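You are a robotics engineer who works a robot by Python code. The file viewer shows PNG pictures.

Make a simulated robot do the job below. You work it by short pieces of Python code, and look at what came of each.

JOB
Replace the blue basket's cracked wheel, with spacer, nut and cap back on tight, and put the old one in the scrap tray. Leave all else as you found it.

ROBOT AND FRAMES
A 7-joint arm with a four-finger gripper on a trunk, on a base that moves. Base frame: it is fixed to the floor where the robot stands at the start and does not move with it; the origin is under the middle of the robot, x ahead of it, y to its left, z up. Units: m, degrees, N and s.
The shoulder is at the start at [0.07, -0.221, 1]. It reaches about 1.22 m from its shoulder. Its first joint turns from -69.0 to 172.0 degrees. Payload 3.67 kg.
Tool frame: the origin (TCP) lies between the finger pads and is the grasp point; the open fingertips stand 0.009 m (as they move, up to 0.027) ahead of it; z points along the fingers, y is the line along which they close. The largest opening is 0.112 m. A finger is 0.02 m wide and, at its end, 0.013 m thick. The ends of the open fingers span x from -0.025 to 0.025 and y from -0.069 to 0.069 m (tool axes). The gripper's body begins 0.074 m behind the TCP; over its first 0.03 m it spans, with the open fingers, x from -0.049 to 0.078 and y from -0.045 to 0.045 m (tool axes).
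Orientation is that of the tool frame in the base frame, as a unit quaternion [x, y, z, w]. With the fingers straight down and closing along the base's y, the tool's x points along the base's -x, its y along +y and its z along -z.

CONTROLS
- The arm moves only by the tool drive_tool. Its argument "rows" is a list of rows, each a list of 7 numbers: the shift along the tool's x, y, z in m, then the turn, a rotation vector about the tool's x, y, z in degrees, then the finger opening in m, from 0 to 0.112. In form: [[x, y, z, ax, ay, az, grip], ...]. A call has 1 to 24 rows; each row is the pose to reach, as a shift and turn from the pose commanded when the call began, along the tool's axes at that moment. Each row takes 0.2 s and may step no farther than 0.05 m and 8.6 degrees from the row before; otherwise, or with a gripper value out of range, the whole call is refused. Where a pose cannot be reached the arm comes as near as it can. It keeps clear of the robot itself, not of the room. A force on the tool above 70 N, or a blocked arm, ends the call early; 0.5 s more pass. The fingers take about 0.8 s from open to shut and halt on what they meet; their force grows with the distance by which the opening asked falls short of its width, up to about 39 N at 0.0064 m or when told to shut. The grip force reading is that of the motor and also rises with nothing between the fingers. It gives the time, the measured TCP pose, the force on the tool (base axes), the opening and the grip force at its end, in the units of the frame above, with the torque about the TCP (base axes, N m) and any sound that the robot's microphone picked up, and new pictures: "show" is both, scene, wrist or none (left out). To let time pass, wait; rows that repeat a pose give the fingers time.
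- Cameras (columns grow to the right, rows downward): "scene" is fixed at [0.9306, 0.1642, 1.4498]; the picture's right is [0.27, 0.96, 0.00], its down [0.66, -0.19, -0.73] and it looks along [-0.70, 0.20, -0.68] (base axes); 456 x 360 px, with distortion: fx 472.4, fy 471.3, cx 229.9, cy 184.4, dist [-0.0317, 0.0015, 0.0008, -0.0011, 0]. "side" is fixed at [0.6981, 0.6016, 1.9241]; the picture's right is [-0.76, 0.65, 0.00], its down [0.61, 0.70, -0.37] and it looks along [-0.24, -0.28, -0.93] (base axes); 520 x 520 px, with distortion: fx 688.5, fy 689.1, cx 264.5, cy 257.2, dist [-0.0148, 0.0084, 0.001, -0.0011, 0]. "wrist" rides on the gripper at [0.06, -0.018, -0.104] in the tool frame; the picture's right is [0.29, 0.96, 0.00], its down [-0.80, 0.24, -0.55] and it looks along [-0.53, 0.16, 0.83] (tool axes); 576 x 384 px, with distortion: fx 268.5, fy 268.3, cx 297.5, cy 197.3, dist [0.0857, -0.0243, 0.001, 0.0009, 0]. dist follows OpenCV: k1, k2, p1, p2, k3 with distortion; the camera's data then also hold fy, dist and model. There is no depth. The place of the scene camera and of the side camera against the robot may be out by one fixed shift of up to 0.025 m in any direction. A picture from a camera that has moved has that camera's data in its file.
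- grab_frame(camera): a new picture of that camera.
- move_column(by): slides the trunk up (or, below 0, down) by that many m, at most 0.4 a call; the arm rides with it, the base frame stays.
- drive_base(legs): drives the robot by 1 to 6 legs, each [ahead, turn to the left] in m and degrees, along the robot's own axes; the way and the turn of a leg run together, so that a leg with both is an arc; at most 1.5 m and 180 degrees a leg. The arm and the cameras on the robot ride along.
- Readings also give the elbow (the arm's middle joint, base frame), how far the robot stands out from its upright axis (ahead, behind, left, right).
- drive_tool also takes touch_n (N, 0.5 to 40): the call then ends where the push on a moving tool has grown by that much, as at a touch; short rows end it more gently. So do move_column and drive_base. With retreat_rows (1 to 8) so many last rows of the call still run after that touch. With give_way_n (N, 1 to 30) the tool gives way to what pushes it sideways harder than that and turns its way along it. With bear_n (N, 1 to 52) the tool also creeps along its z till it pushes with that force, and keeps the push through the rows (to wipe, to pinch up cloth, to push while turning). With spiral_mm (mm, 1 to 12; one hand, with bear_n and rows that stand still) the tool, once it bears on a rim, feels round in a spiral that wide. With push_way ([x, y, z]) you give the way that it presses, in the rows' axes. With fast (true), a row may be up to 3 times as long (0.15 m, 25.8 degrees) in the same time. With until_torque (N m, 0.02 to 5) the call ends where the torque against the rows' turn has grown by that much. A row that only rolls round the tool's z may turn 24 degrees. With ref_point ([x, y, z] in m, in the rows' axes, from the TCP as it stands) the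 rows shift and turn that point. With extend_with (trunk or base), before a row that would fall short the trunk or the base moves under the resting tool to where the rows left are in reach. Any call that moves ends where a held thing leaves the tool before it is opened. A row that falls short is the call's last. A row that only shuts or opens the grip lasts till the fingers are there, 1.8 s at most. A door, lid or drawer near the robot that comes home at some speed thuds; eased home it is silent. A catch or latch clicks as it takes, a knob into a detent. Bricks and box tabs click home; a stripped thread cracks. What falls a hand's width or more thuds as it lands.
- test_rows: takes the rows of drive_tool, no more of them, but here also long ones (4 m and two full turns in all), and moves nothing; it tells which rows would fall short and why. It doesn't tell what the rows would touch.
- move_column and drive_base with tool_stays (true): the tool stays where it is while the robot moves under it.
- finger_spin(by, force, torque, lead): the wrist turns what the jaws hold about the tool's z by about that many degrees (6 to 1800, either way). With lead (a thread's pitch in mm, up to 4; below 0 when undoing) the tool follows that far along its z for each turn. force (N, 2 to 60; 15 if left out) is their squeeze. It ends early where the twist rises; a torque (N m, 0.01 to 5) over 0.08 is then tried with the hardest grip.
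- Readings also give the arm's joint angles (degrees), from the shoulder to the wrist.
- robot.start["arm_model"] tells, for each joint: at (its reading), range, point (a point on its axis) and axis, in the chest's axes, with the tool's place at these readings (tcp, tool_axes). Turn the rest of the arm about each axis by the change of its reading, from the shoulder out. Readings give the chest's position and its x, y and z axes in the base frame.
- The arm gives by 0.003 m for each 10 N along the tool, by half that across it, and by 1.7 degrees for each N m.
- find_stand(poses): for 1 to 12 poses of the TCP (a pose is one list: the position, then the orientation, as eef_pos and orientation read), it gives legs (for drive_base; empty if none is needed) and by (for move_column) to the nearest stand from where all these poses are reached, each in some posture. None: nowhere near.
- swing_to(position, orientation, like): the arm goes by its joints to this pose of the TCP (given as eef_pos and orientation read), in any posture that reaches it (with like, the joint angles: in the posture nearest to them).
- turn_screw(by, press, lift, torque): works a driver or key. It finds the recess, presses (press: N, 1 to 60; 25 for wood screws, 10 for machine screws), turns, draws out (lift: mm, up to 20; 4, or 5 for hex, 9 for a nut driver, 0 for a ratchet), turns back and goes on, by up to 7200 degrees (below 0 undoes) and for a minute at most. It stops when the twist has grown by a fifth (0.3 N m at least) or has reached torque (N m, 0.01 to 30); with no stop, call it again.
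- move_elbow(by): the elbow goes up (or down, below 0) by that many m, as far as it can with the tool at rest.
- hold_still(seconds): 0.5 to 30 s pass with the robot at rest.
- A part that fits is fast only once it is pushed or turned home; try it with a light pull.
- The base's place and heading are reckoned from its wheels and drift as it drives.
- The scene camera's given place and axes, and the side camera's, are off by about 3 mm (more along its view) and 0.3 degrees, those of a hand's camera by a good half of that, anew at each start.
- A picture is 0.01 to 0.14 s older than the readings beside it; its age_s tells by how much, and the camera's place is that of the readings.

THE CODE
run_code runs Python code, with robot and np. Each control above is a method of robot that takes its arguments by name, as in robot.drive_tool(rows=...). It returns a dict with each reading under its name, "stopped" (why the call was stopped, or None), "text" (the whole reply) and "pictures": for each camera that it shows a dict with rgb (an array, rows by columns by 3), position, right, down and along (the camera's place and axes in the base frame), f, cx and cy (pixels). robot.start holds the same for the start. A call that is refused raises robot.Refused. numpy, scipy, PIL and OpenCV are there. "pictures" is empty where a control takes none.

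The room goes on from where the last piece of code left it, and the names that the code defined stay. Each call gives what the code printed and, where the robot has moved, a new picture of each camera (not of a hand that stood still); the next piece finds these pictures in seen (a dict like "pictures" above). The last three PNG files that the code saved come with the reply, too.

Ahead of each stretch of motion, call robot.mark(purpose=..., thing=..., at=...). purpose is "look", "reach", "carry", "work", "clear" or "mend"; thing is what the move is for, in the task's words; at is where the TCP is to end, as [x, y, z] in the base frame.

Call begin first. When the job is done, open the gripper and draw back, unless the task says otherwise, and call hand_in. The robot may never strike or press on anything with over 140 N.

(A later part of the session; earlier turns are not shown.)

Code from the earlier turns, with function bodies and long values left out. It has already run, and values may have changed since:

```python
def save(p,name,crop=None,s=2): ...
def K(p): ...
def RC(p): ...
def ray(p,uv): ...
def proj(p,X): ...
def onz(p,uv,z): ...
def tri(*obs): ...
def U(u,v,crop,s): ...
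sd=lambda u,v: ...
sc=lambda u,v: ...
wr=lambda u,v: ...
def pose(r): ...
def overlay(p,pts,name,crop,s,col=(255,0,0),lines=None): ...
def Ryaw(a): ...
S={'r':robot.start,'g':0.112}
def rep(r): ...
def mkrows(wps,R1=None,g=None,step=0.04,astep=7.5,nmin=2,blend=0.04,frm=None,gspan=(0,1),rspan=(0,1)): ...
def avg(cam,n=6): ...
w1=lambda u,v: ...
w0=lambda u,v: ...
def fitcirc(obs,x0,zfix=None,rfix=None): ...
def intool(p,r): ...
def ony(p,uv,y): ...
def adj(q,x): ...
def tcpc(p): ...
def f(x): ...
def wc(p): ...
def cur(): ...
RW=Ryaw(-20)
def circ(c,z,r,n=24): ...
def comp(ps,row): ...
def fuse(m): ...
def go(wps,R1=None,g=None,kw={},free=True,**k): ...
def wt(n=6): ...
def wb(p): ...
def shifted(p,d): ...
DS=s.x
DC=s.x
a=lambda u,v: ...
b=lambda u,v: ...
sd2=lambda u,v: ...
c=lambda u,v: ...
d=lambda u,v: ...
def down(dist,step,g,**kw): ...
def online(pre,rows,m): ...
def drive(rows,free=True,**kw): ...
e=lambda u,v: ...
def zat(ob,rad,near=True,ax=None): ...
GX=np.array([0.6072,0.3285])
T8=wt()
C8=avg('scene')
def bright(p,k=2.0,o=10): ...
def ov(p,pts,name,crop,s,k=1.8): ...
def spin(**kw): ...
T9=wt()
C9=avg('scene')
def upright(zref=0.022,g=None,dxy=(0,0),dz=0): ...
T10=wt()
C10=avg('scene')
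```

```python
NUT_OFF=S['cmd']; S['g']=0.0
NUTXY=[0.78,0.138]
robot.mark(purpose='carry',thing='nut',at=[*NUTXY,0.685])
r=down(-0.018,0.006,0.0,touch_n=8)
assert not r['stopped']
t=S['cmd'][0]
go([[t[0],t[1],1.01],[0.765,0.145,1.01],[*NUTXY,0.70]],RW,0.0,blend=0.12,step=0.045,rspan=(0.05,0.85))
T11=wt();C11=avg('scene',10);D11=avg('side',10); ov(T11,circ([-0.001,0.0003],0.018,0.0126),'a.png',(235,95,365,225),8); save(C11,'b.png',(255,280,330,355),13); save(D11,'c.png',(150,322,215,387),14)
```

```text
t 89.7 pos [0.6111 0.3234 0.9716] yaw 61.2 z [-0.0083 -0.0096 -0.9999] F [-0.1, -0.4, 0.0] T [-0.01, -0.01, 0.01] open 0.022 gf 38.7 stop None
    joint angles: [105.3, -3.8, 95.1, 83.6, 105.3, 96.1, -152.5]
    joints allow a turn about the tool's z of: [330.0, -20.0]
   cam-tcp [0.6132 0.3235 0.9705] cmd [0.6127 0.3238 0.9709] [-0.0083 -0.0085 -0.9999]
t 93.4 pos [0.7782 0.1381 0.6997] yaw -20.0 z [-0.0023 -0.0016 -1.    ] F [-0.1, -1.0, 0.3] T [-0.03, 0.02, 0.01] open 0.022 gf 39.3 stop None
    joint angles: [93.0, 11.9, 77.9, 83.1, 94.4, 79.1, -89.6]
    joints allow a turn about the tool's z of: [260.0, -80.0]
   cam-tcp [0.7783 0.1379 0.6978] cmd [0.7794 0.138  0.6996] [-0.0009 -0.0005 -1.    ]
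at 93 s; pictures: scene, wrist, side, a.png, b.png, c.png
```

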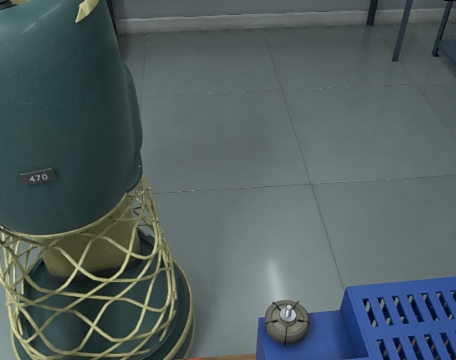

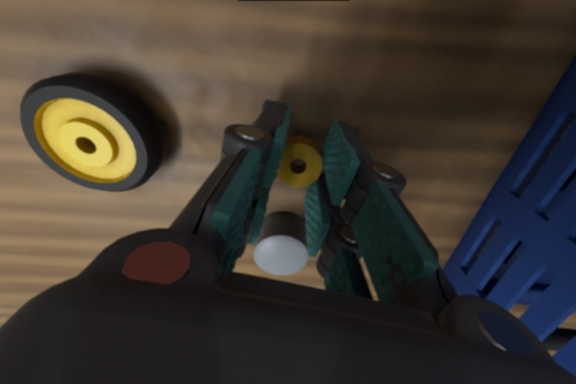

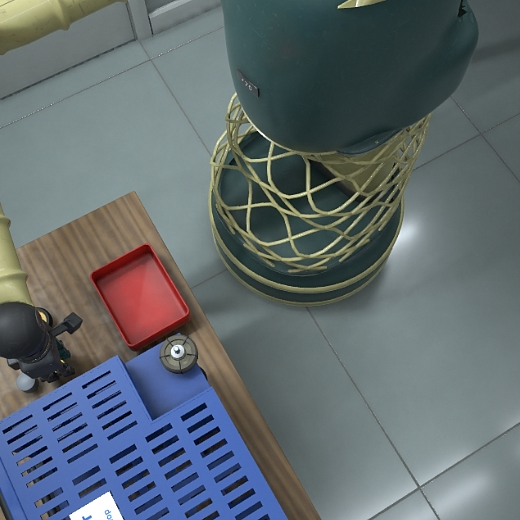

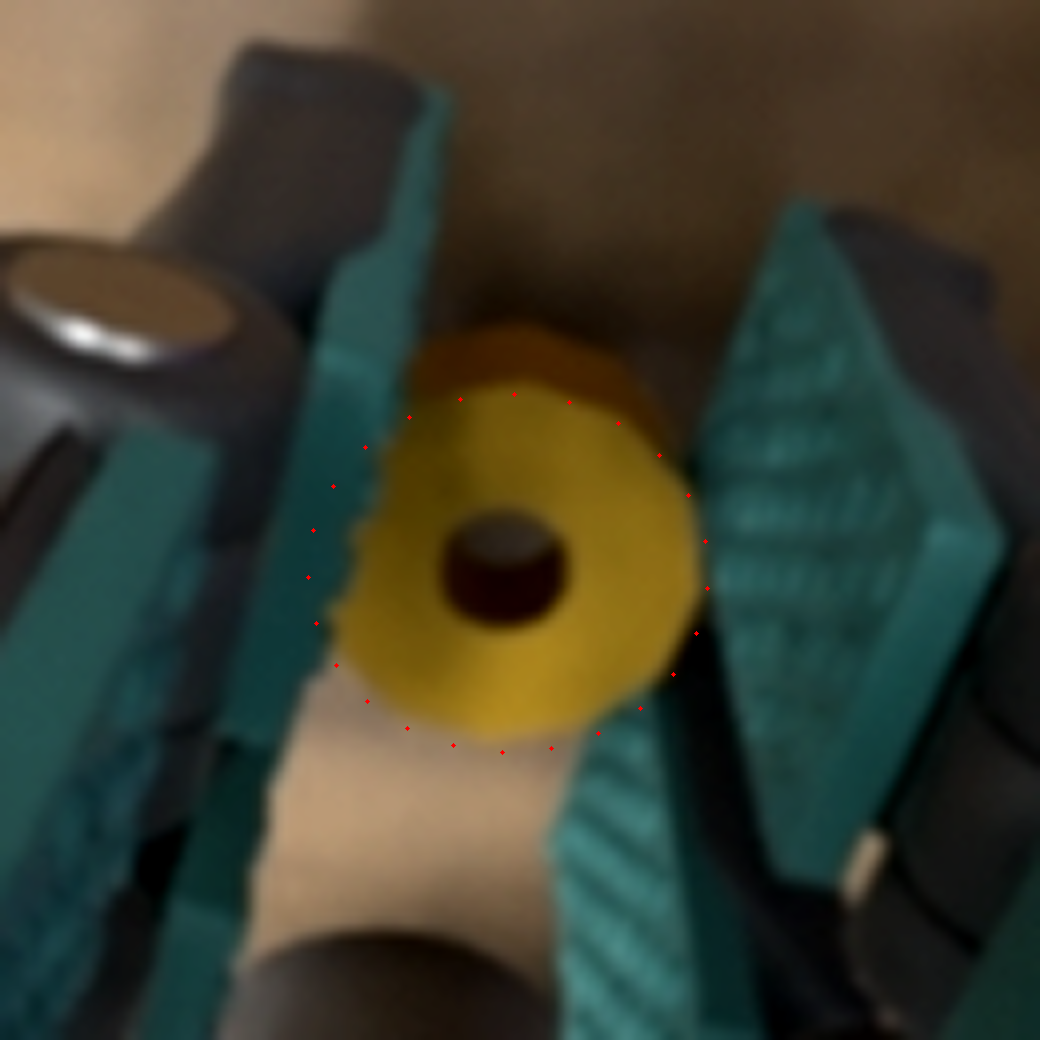

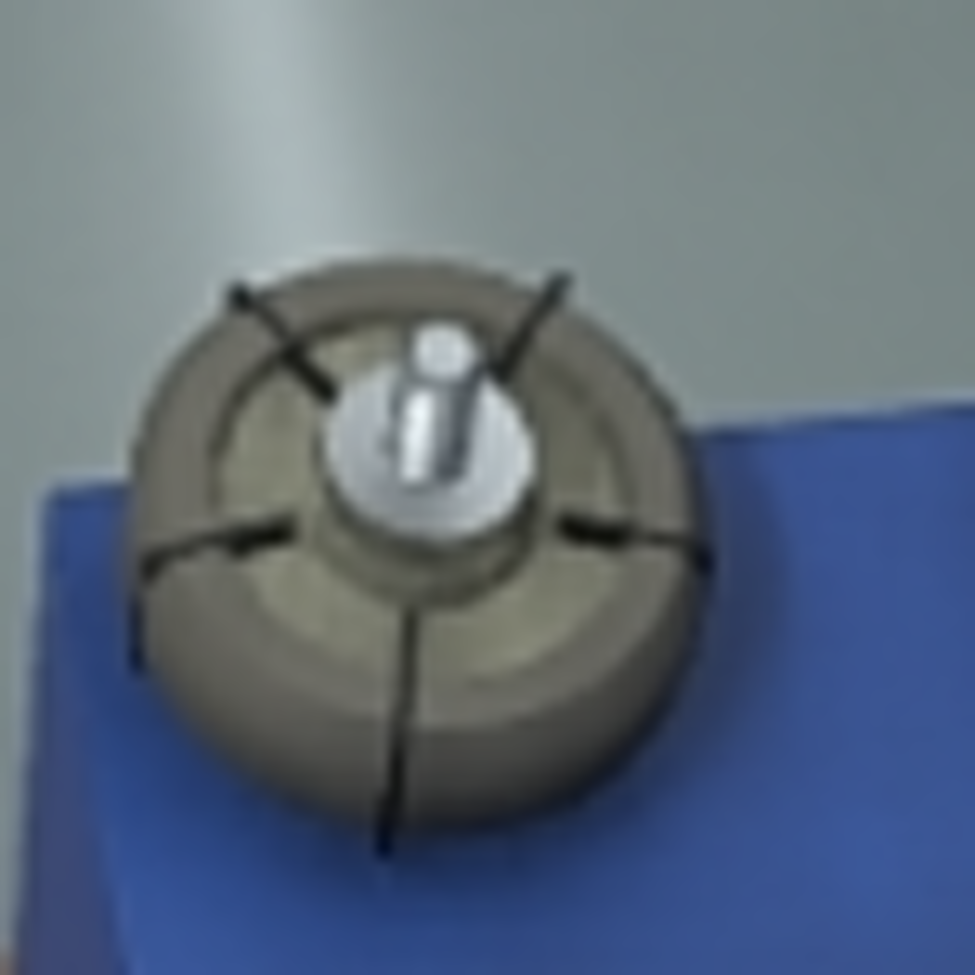

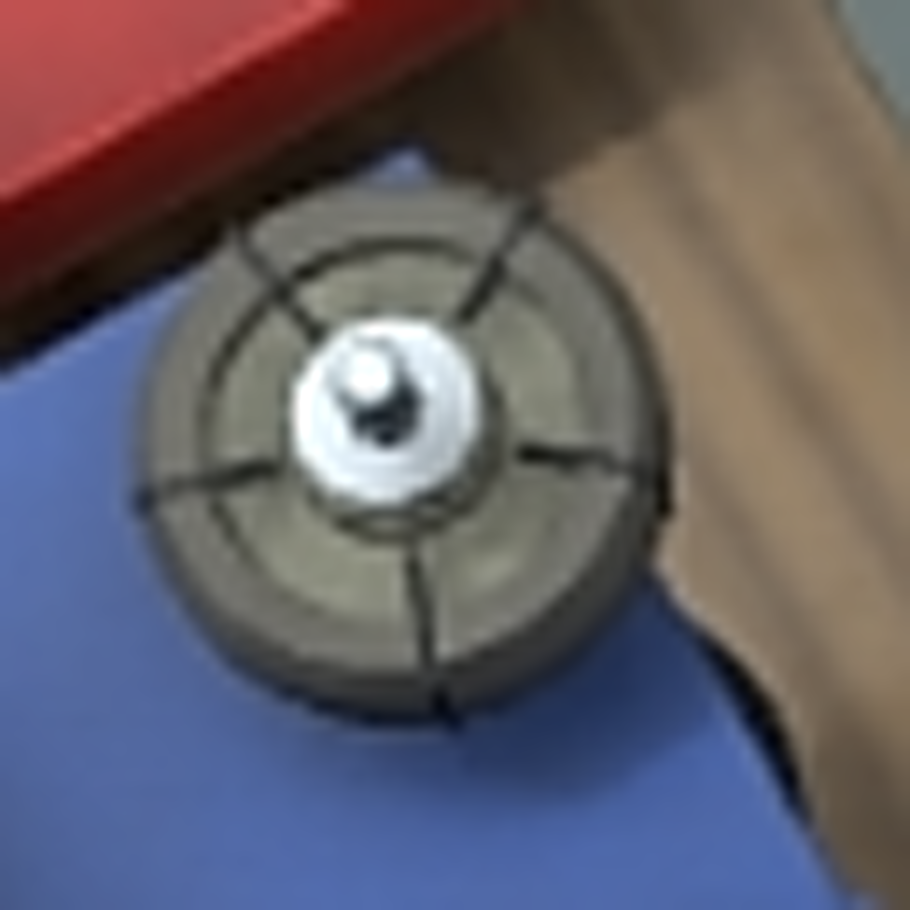

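```python
SC=shifted(C11,DC); SD5=shifted(D11,DS)
print('axle tip',tri(c(441,349),d(367,371)),'spacer top',tri(c(430,449),d(387,411)))
print(fitcirc([c(*q) for q in[(323,445),(536,455),(428,542),(352,510),(505,515),(355,380)]]+[d(*q) for q in[(293,410),(481,412),(387,317),(387,506)]],[.61,.32,.91,.01]))
r=down(0.021,0.003,0.0,touch_n=2.5)
NUT_SET=S['cmd']
```

```text
axle tip (array([0.6127, 0.3241, 0.9301]), [0.0001, 0.0001]) spacer top (array([0.6128, 0.3242, 0.9125]), [0.0005, 0.0005])
(array([0.6128, 0.3242, 0.9123, 0.0104]), array([-0.15,  0.56,  0.16,  0.14,  0.03, -0.28, -0.35, -0.14,  0.5 ,
       -0.47]))
t 95.1 pos [0.7792 0.136  0.6866] yaw -20.0 z [-0.0003 -0.002  -1.    ] F [0.0, -0.3, 1.1] T [0.01, -0.02, 0.03] open 0.022 gf 38.4 stop stopped in row 6: the force on the tool changed by as much as was asked; the commanded pose now lies on the row's line, as far along as the tool got
    joint angles: [92.3, 11.8, 77.4, 82.7, 93.8, 78.3, -89.7]
    joints allow a turn about the tool's z of: [260.0, -80.0]
    stopped in row 6: the force on the tool changed by as much as was asked; the commanded pose now lies on the row's line, as far along as the tool got
   cam-tcp [0.7797 0.1377 0.6858] cmd [0.7794 0.138  0.6862] [-0.0009 -0.0005 -1.    ]
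at 95 s; pictures: scene, wrist, side
```

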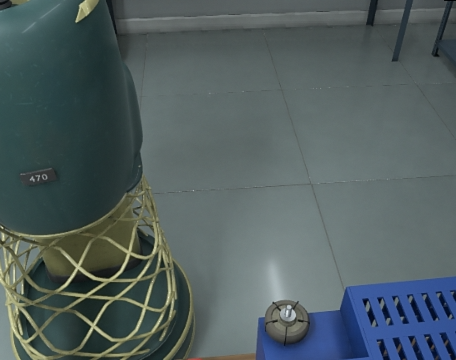

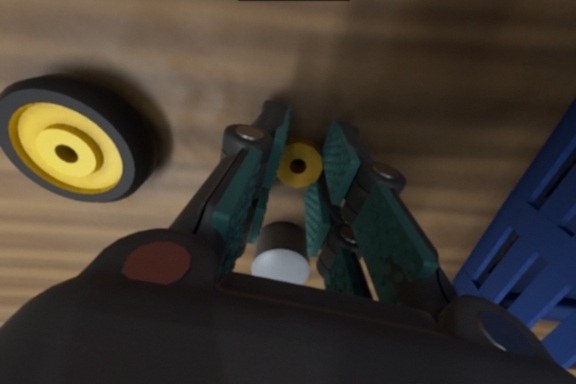

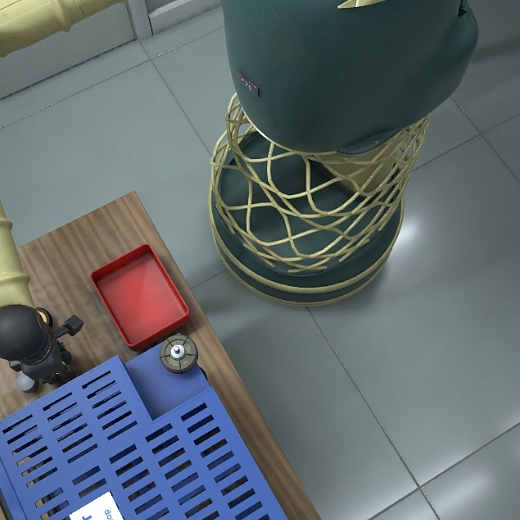

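```python
robot.mark(purpose='clear',thing='nut',at=[*NUT_SET[0][:2],0.74])
drive([[0,0,0,0,0,0,0.034]])
T12=wt(); ov(T12,circ([-0.001,0.0003],0.019,0.0126),'c.png',(235,95,365,225),8)
GX=np.array([0.6114,0.3237])
robot.mark(purpose='reach',thing='spacer',at=[*GX,0.9345])
go([[*NUT_SET[0][:2],1.03],[*GX,1.03],[*GX,0.96]],RW,0.034,blend=0.12,step=0.045)
T13=wt(); ov(T13,circ([-0.001,0.0003],0.96-0.9123,0.0103)+[[-0.001,0.0003,0.96-0.930]],'a.png',(235,75,365,205),8)
```

```text
t 95.7 pos [0.7784 0.1368 0.6879] yaw -20.0 z [-0.0003 -0.002  -1.    ] F [0.0, -0.3, 0.7] T [0.02, -0.01, 0.02] open 0.0341 gf 0.0 stop None
    mean force: [0.39, -0.03, 1.09]
    joint angles: [92.3, 11.8, 77.4, 82.9, 93.8, 78.3, -89.6]
    joints allow a turn about the tool's z of: [260.0, -80.0]
   cam-tcp [0.7795 0.1377 0.6877] cmd [0.7793 0.1378 0.6866] [-0.0007 -0.0007 -1.    ]
t 99.4 pos [0.6099 0.3234 0.9613] yaw -20.0 z [-0.0003 -0.002  -1.    ] F [0.2, -0.6, -0.2] T [0.01, -0.01, -0.01] open 0.0341 gf 0.1 stop None
    joint angles: [110.7, -3.4, 88.6, 84.3, 110.9, 89.6, -72.7]
    joints allow a turn about the tool's z of: [260.0, -100.0]
   cam-tcp [0.6116 0.3237 0.9592] cmd [0.6113 0.3237 0.96  ] [ 0.0001 -0.0002 -1.    ]
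at 99 s; pictures: scene, wrist, side, c.png, a.png
```

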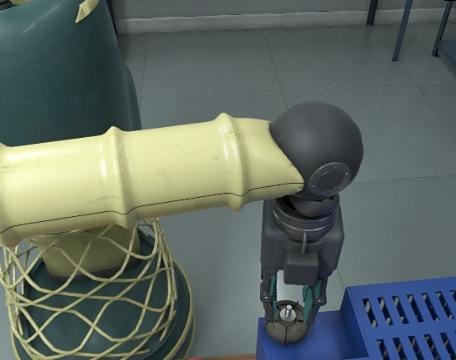

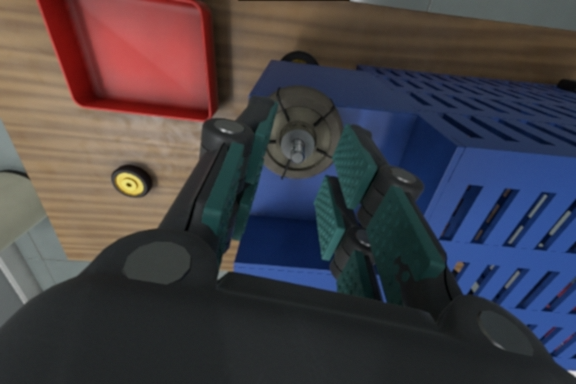

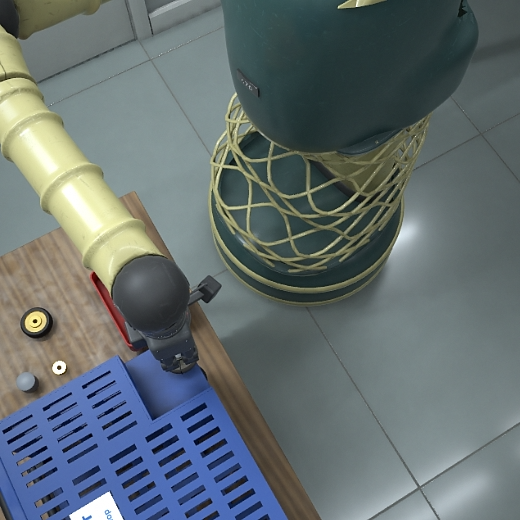

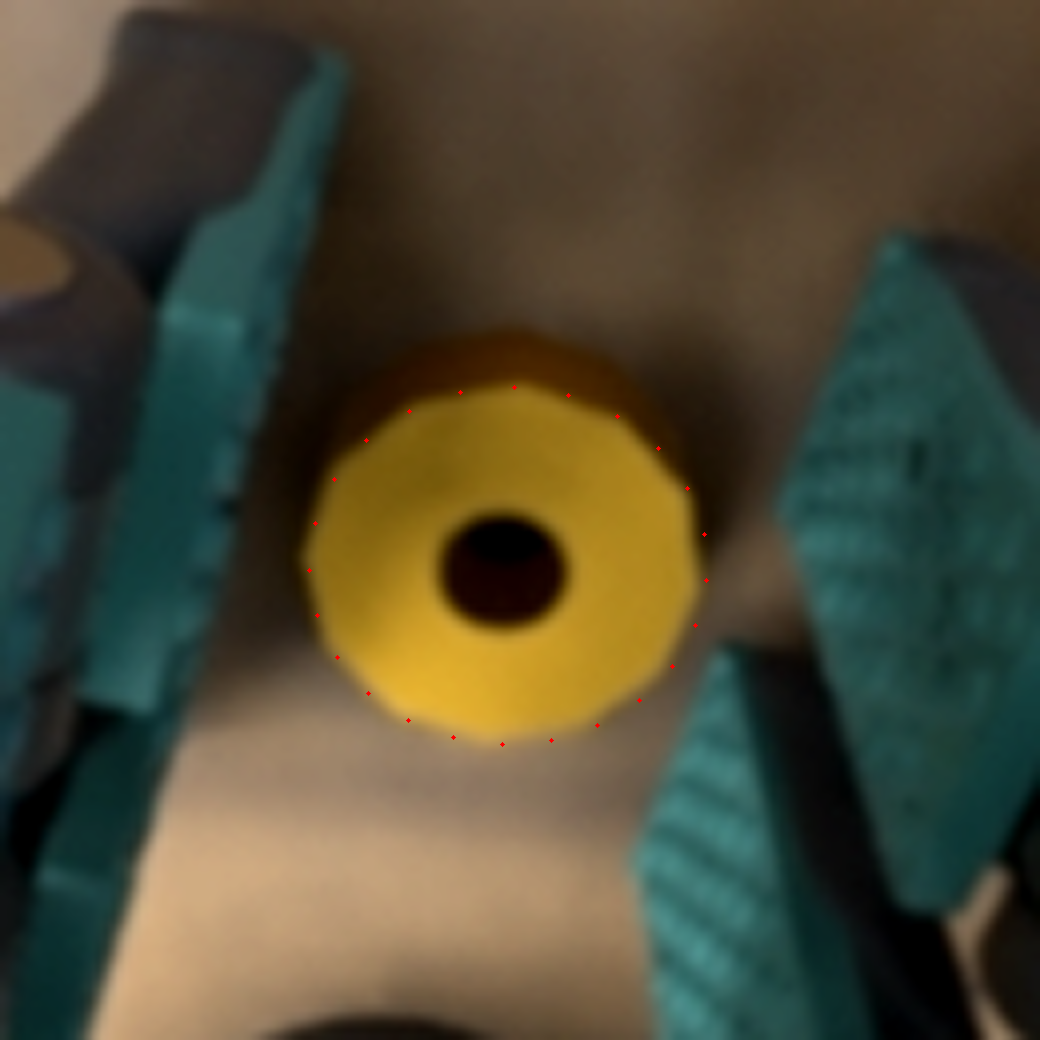

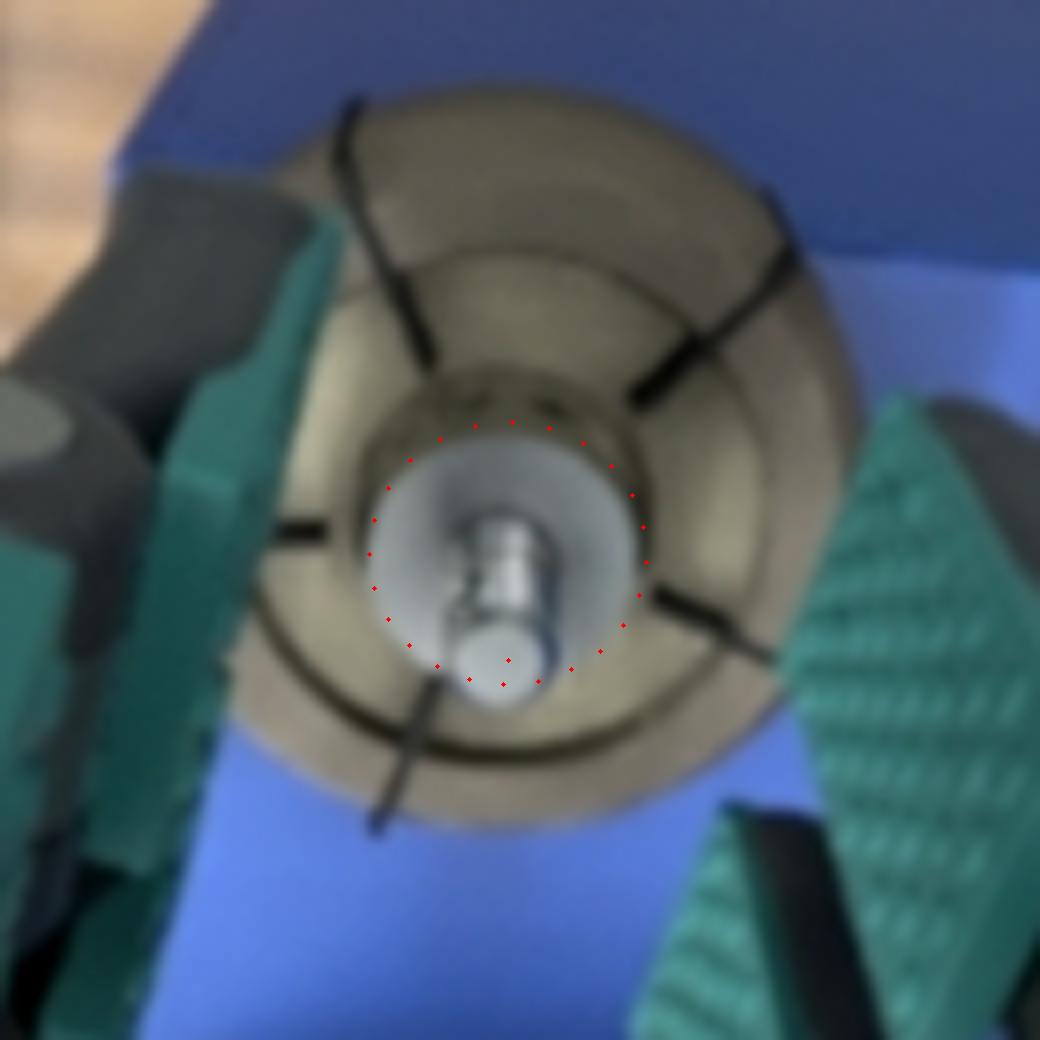

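```python
G0=[-0.0011,0.0]
GX=np.array([0.6116,0.3233])
go([[*GX,0.9342]],RW,0.030,step=0.012)
T14=wt(); ov(T14,circ(G0,0.9342-0.9123,0.0101)+[[*G0,0.9342-0.930]],'a.png',(235,95,365,225),8)
drive([[0,0,0,0,0,0,0.0135]],free=False)
T15=wt();C15=avg('scene'); ov(T15,circ(G0,0.9342-0.9123,0.0101)+[[*G0,0.9342-0.930]],'b.png',(235,95,365,225),8);save(C15,'c.png',(240,250,350,360),9)
```

```text
t 100.4 pos [0.6116 0.3231 0.9369] yaw -20.0 z [-0.002   0.0003 -1.    ] F [1.1, 0.3, 1.8] T [0.01, -0.08, 0.01] open 0.0307 gf 0.5 stop None
    joint angles: [108.9, -3.3, 88.0, 85.3, 109.1, 88.6, -72.0]
    joints allow a turn about the tool's z of: [260.0, -100.0]
   cam-tcp [0.6114 0.3241 0.9342] cmd [0.6116 0.3234 0.9344] [-0.0003 -0.     -1.    ]
t 101.4 pos [0.6115 0.3227 0.9373] yaw -19.9 z [ 0.0003  0.002  -1.    ] F [1.5, -0.4, 6.6] T [0.02, 0.0, 0.02] open 0.0162 gf 11.0 stop None
    mean force: [0.38, -0.32, 3.96]
    joint angles: [108.9, -3.2, 88.0, 85.4, 109.0, 88.5, -72.0]
    joints allow a turn about the tool's z of: [260.0, -100.0]
   cam-tcp [0.6125 0.3231 0.9339] cmd [0.6116 0.3234 0.9344] [-0.0003 -0.     -1.    ]
at 101 s; pictures: scene, wrist, side, a.png, b.png, c.png
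```

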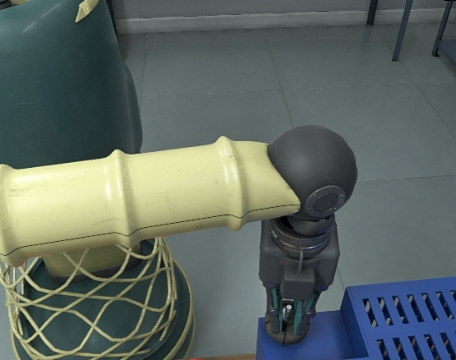

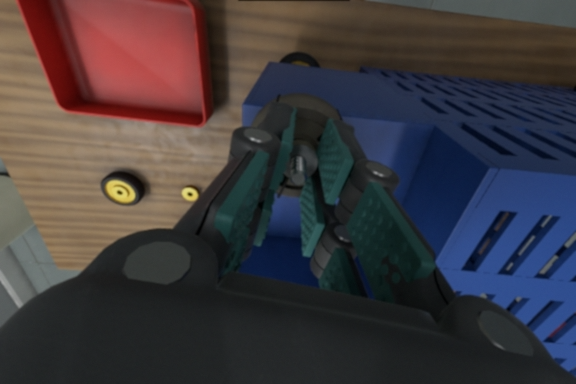

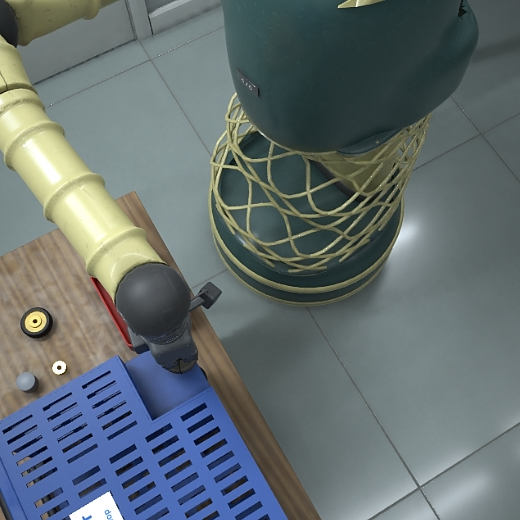

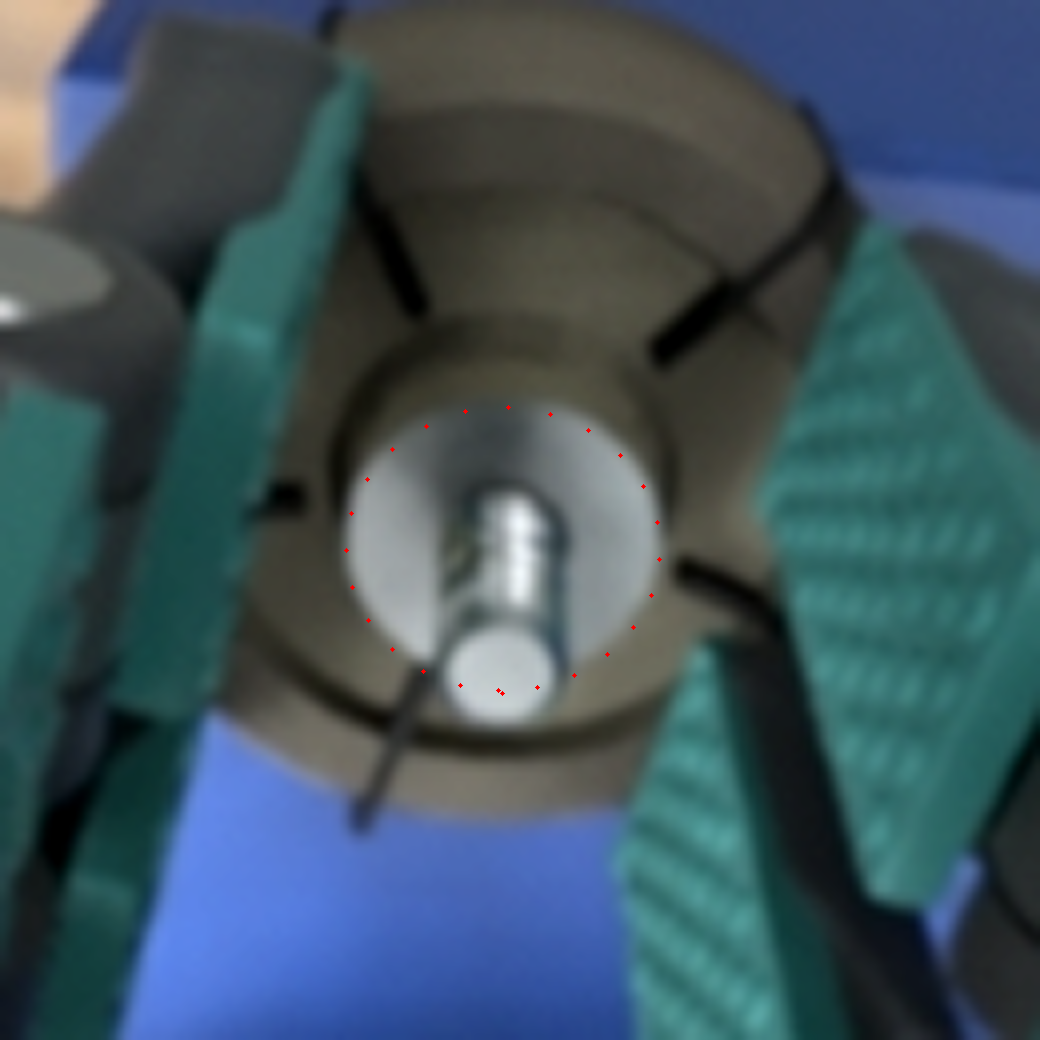

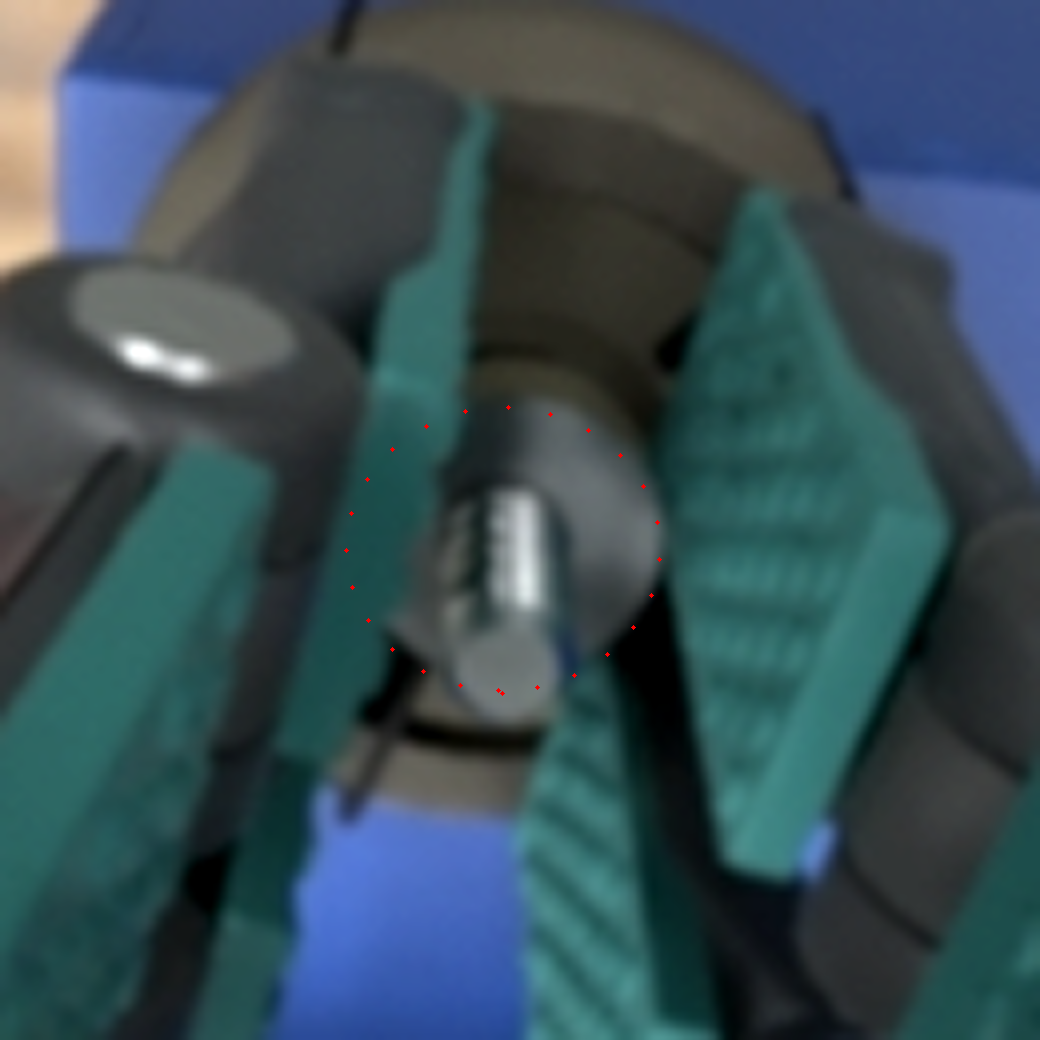

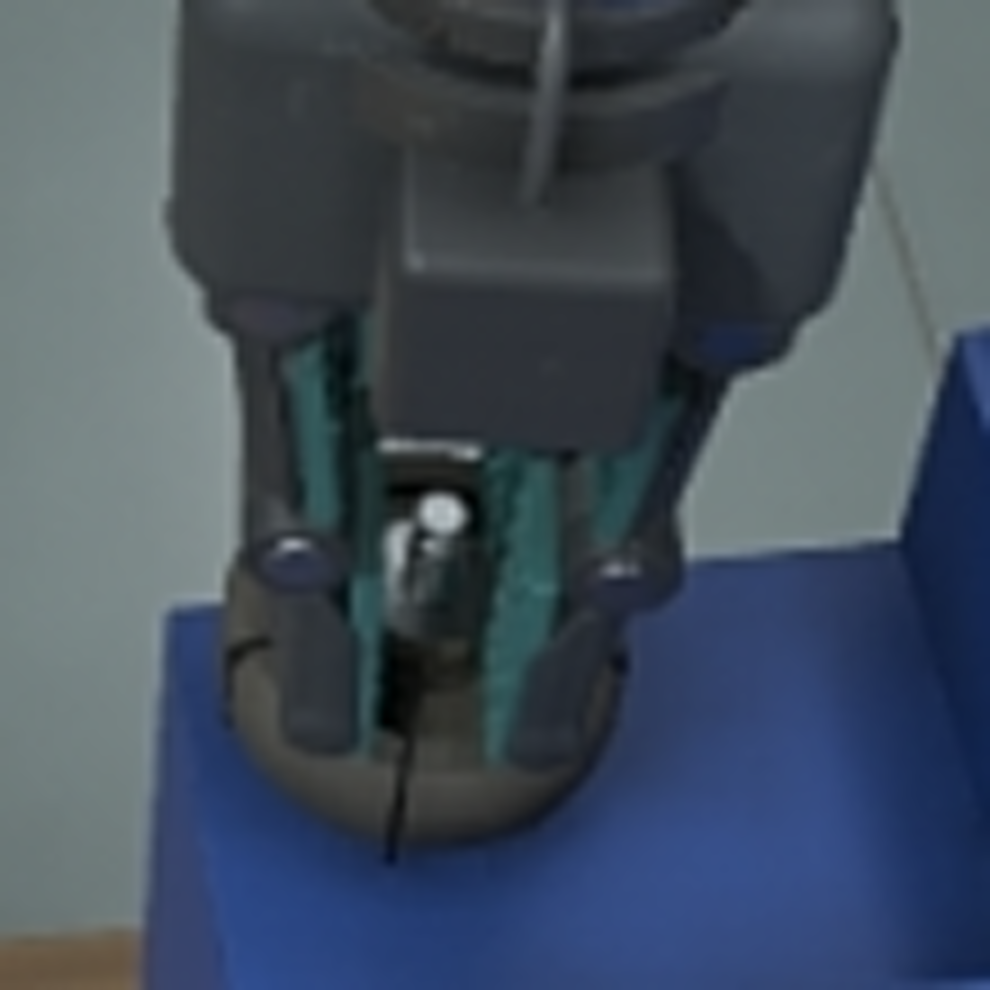

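```python
SP_OFF=S['cmd']; SPXY=[0.72,0.152]
robot.mark(purpose='carry',thing='spacer',at=[*SPXY,0.686])
r=down(-0.033,0.0066,0.0135)
T16=wt(); ov(T16,circ(G0,0.023,0.0101),'a.png',(235,75,365,205),8)
assert r['opening']>0.0155 and r['grasp_force']>6
t=S['cmd'][0]
go([[t[0],t[1],1.005],[0.71,0.155,1.005],[*SPXY,0.70]],RW,0.0135,blend=0.1,step=0.045)
T17=wt();C17=avg('scene',10);D17=avg('side',10); ov(T17,circ(G0,0.023,0.0101),'b.png',(235,95,365,225),8); save(C17,'c.png',(255,280,330,355),13)
```

```text
t 102.7 pos [0.6112 0.322  0.9678] yaw -20.0 z [ 0.  0. -1.] F [-0.6, -0.6, -0.3] T [0.02, -0.02, -0.01] open 0.0162 gf 10.5 stop None
    joint angles: [110.5, -3.3, 89.4, 84.0, 110.6, 90.3, -72.7]
    joints allow a turn about the tool's z of: [260.0, -100.0]
   cam-tcp [0.6121 0.3228 0.9673] cmd [0.6116 0.3232 0.9675] [-0.0002  0.0002 -1.    ]
t 106.0 pos [0.7191 0.1521 0.6999] yaw -20.0 z [ 0.0003  0.002  -1.    ] F [0.3, -0.9, 0.1] T [-0.02, 0.01, 0.02] open 0.0162 gf 11.0 stop None
    joint angles: [94.2, 12.6, 77.0, 91.3, 93.9, 77.8, -82.2]
    joints allow a turn about the tool's z of: [290.0, -90.0]
   cam-tcp [0.72   0.1521 0.6986] cmd [0.7199 0.152  0.6999] [ 0.0002  0.0004 -1.    ]
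at 106 s; pictures: scene, wrist, side, a.png, b.png, c.png
```

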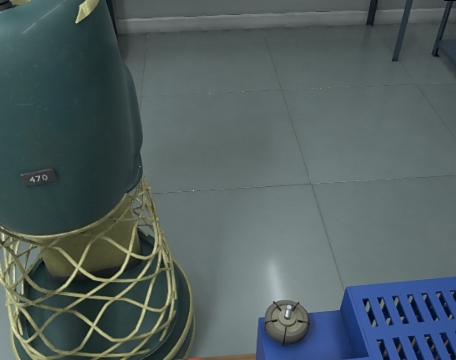

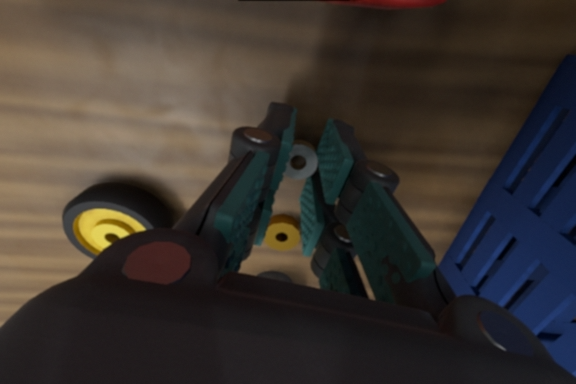

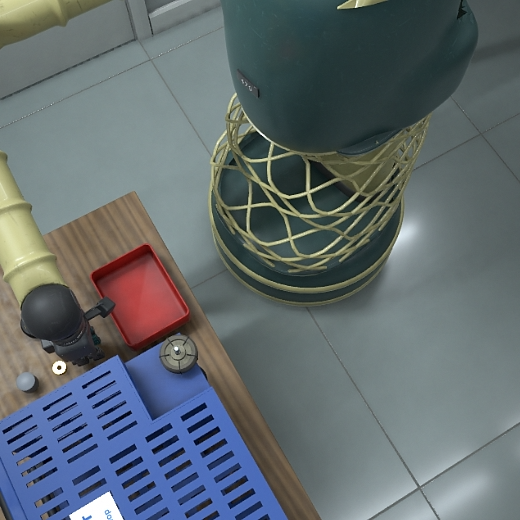

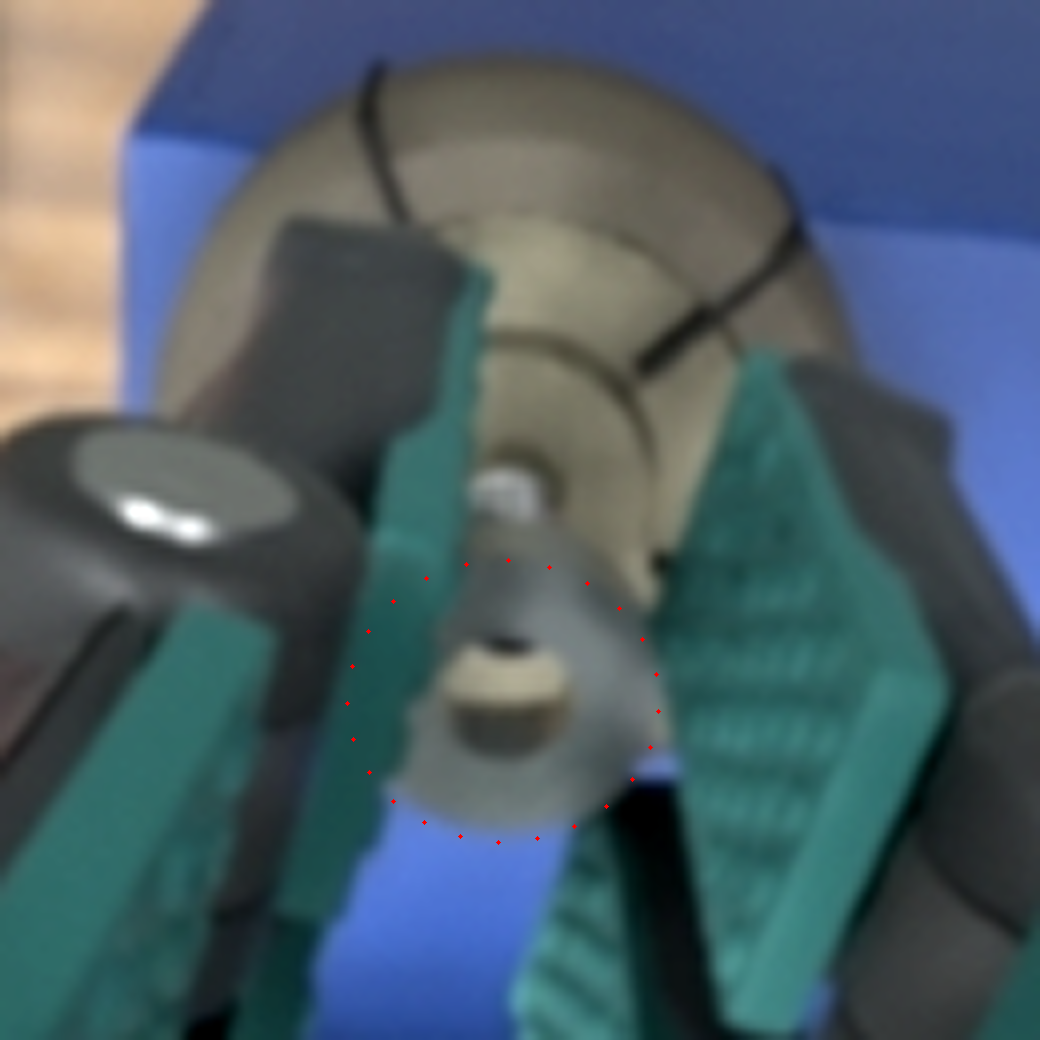

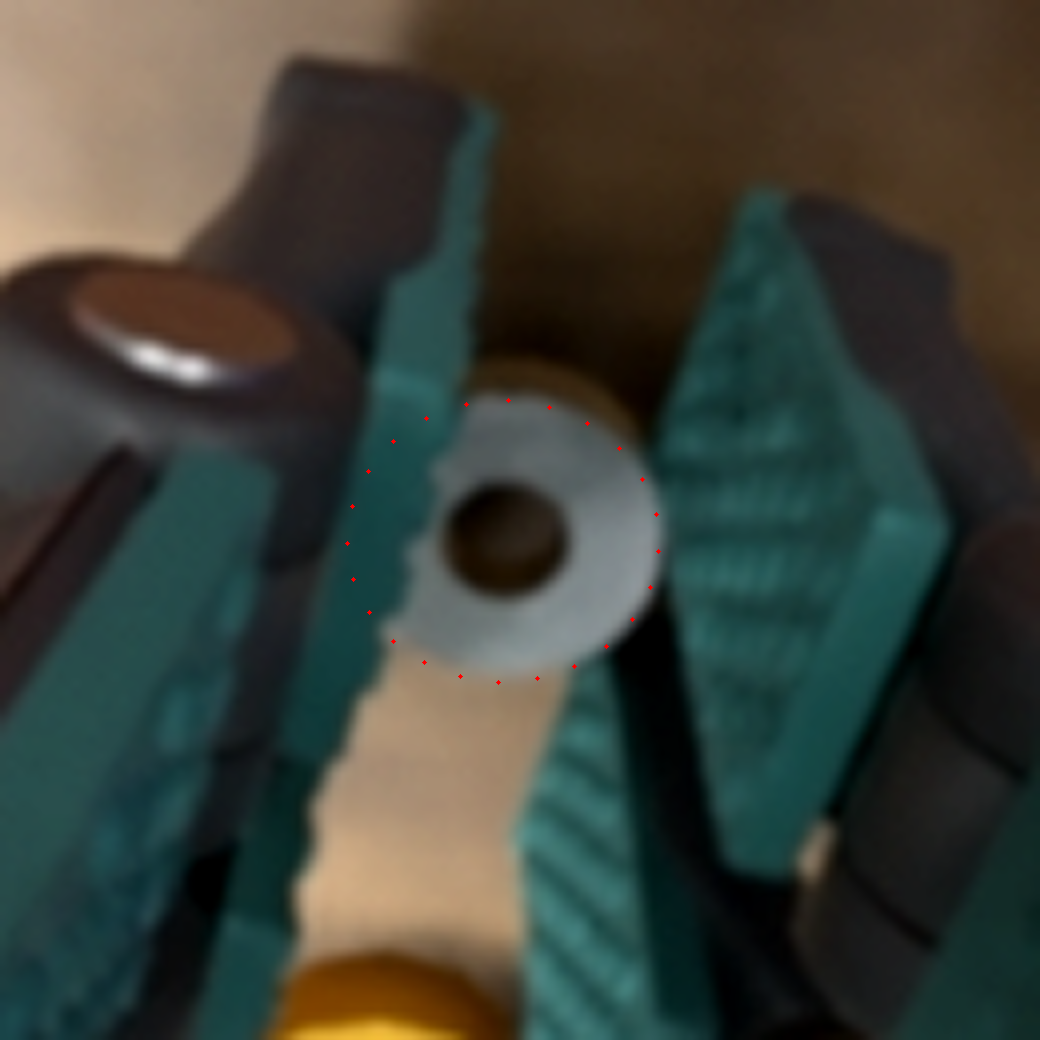

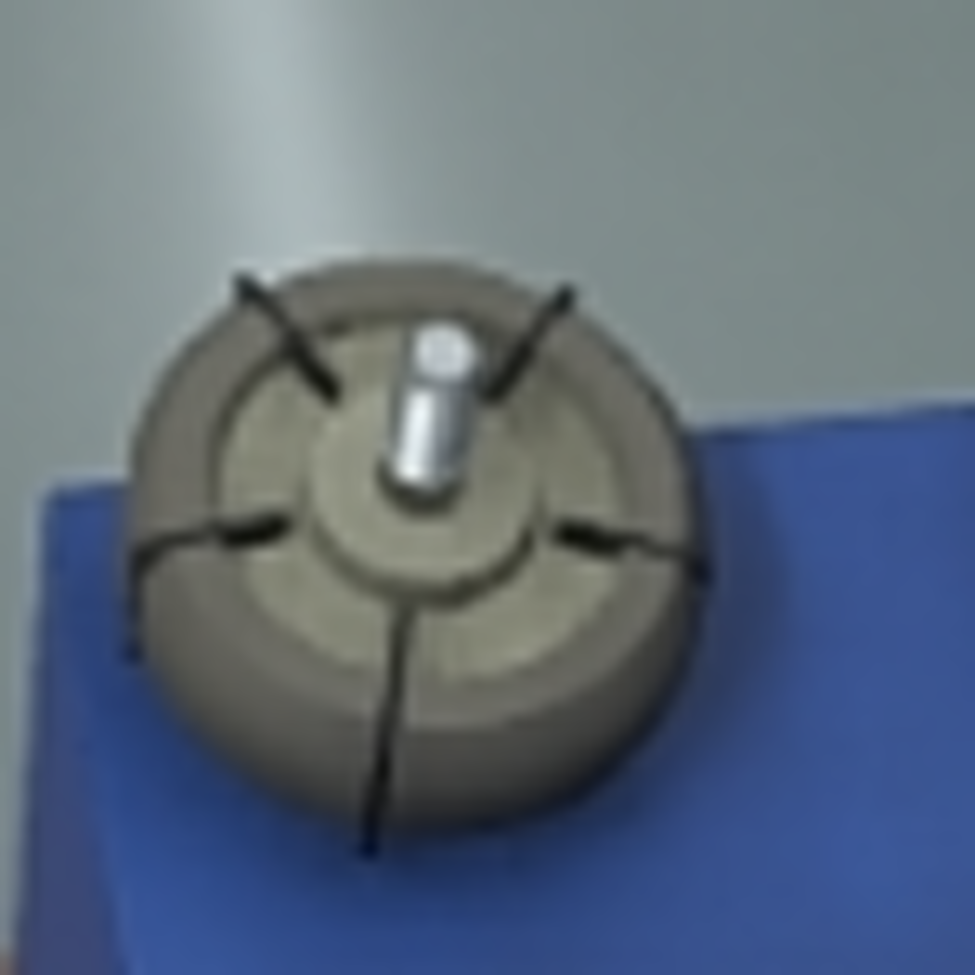

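```python
r=down(0.021,0.003,0.0135,touch_n=2.0)
SP_SET=S['cmd']
assert r['stopped'] and SP_SET[0][2]<0.690
robot.mark(purpose='clear',thing='spacer',at=[*SP_SET[0][:2],0.74])
drive([[0,0,0,0,0,0,0.030]])
T18=wt(); ov(T18,circ(G0,0.0235,0.0101),'c.png',(235,95,365,225),8)
robot.mark(purpose='reach',thing='cracked wheel',at=[*GX,0.915])
go([[*SP_SET[0][:2],1.02],[*GX,1.02],[*GX,0.915]],RW,0.074,blend=0.09,step=0.045,gspan=(0.15,0.7))
T19=wt();C19=avg('scene'); ov(T19,circ(G0,0.915-0.9055,0.021)+[[*G0,0.915-0.9285]],'a.png',(200,90,400,290),5);save(C19,'b.png',(240,250,350,360),9)
```

```text
t 107.7 pos [0.7193 0.1522 0.6865] yaw -20.0 z [ 0.  0. -1.] F [-0.3, -0.3, 0.4] T [-0.01, 0.04, 0.01] open 0.0162 gf 11.2 stop stopped in row 6: the force on the tool changed by as much as was asked; the commanded pose now lies on the row's line, as far along as the tool got
    joint angles: [93.5, 12.4, 76.4, 91.0, 93.3, 77.0, -82.2]
    joints allow a turn about the tool's z of: [250.0, -90.0]
    stopped in row 6: the force on the tool changed by as much as was asked; the commanded pose now lies on the row's line, as far along as the tool got
   cam-tcp [0.7206 0.1529 0.6851] cmd [0.7199 0.152  0.6858] [ 0.0002  0.0004 -1.    ]
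t 108.3 pos [0.7195 0.1522 0.687 ] yaw -20.0 z [ 0.  0. -1.] F [1.0, -0.5, 1.7] T [0.0, 0.0, 0.03] open 0.0297 gf 0.1 stop None
    mean force: [0.41, 0.56, 1.62]
    joint angles: [93.5, 12.3, 76.4, 90.9, 93.3, 77.1, -82.2]
    joints allow a turn about the tool's z of: [250.0, -90.0]
   cam-tcp [0.7206 0.1529 0.6855] cmd [0.72   0.1522 0.6859] [ 0.0002  0.0002 -1.    ]
t 112.0 pos [0.6101 0.3224 0.9161] yaw -19.9 z [-0.0036  0.0027 -1.    ] F [-0.8, 0.5, -0.3] T [0.02, 0.0, -0.01] open 0.0736 gf 0.1 stop None
    joint angles: [108.2, -3.2, 86.7, 86.1, 108.5, 87.0, -71.8]
    joints allow a turn about the tool's z of: [260.0, -100.0]
   cam-tcp [0.6101 0.3243 0.9143] cmd [0.6113 0.3233 0.915 ] [-0.0006  0.0004 -1.    ]
at 112 s; pictures: scene, wrist, side, c.png, a.png, b.png
```

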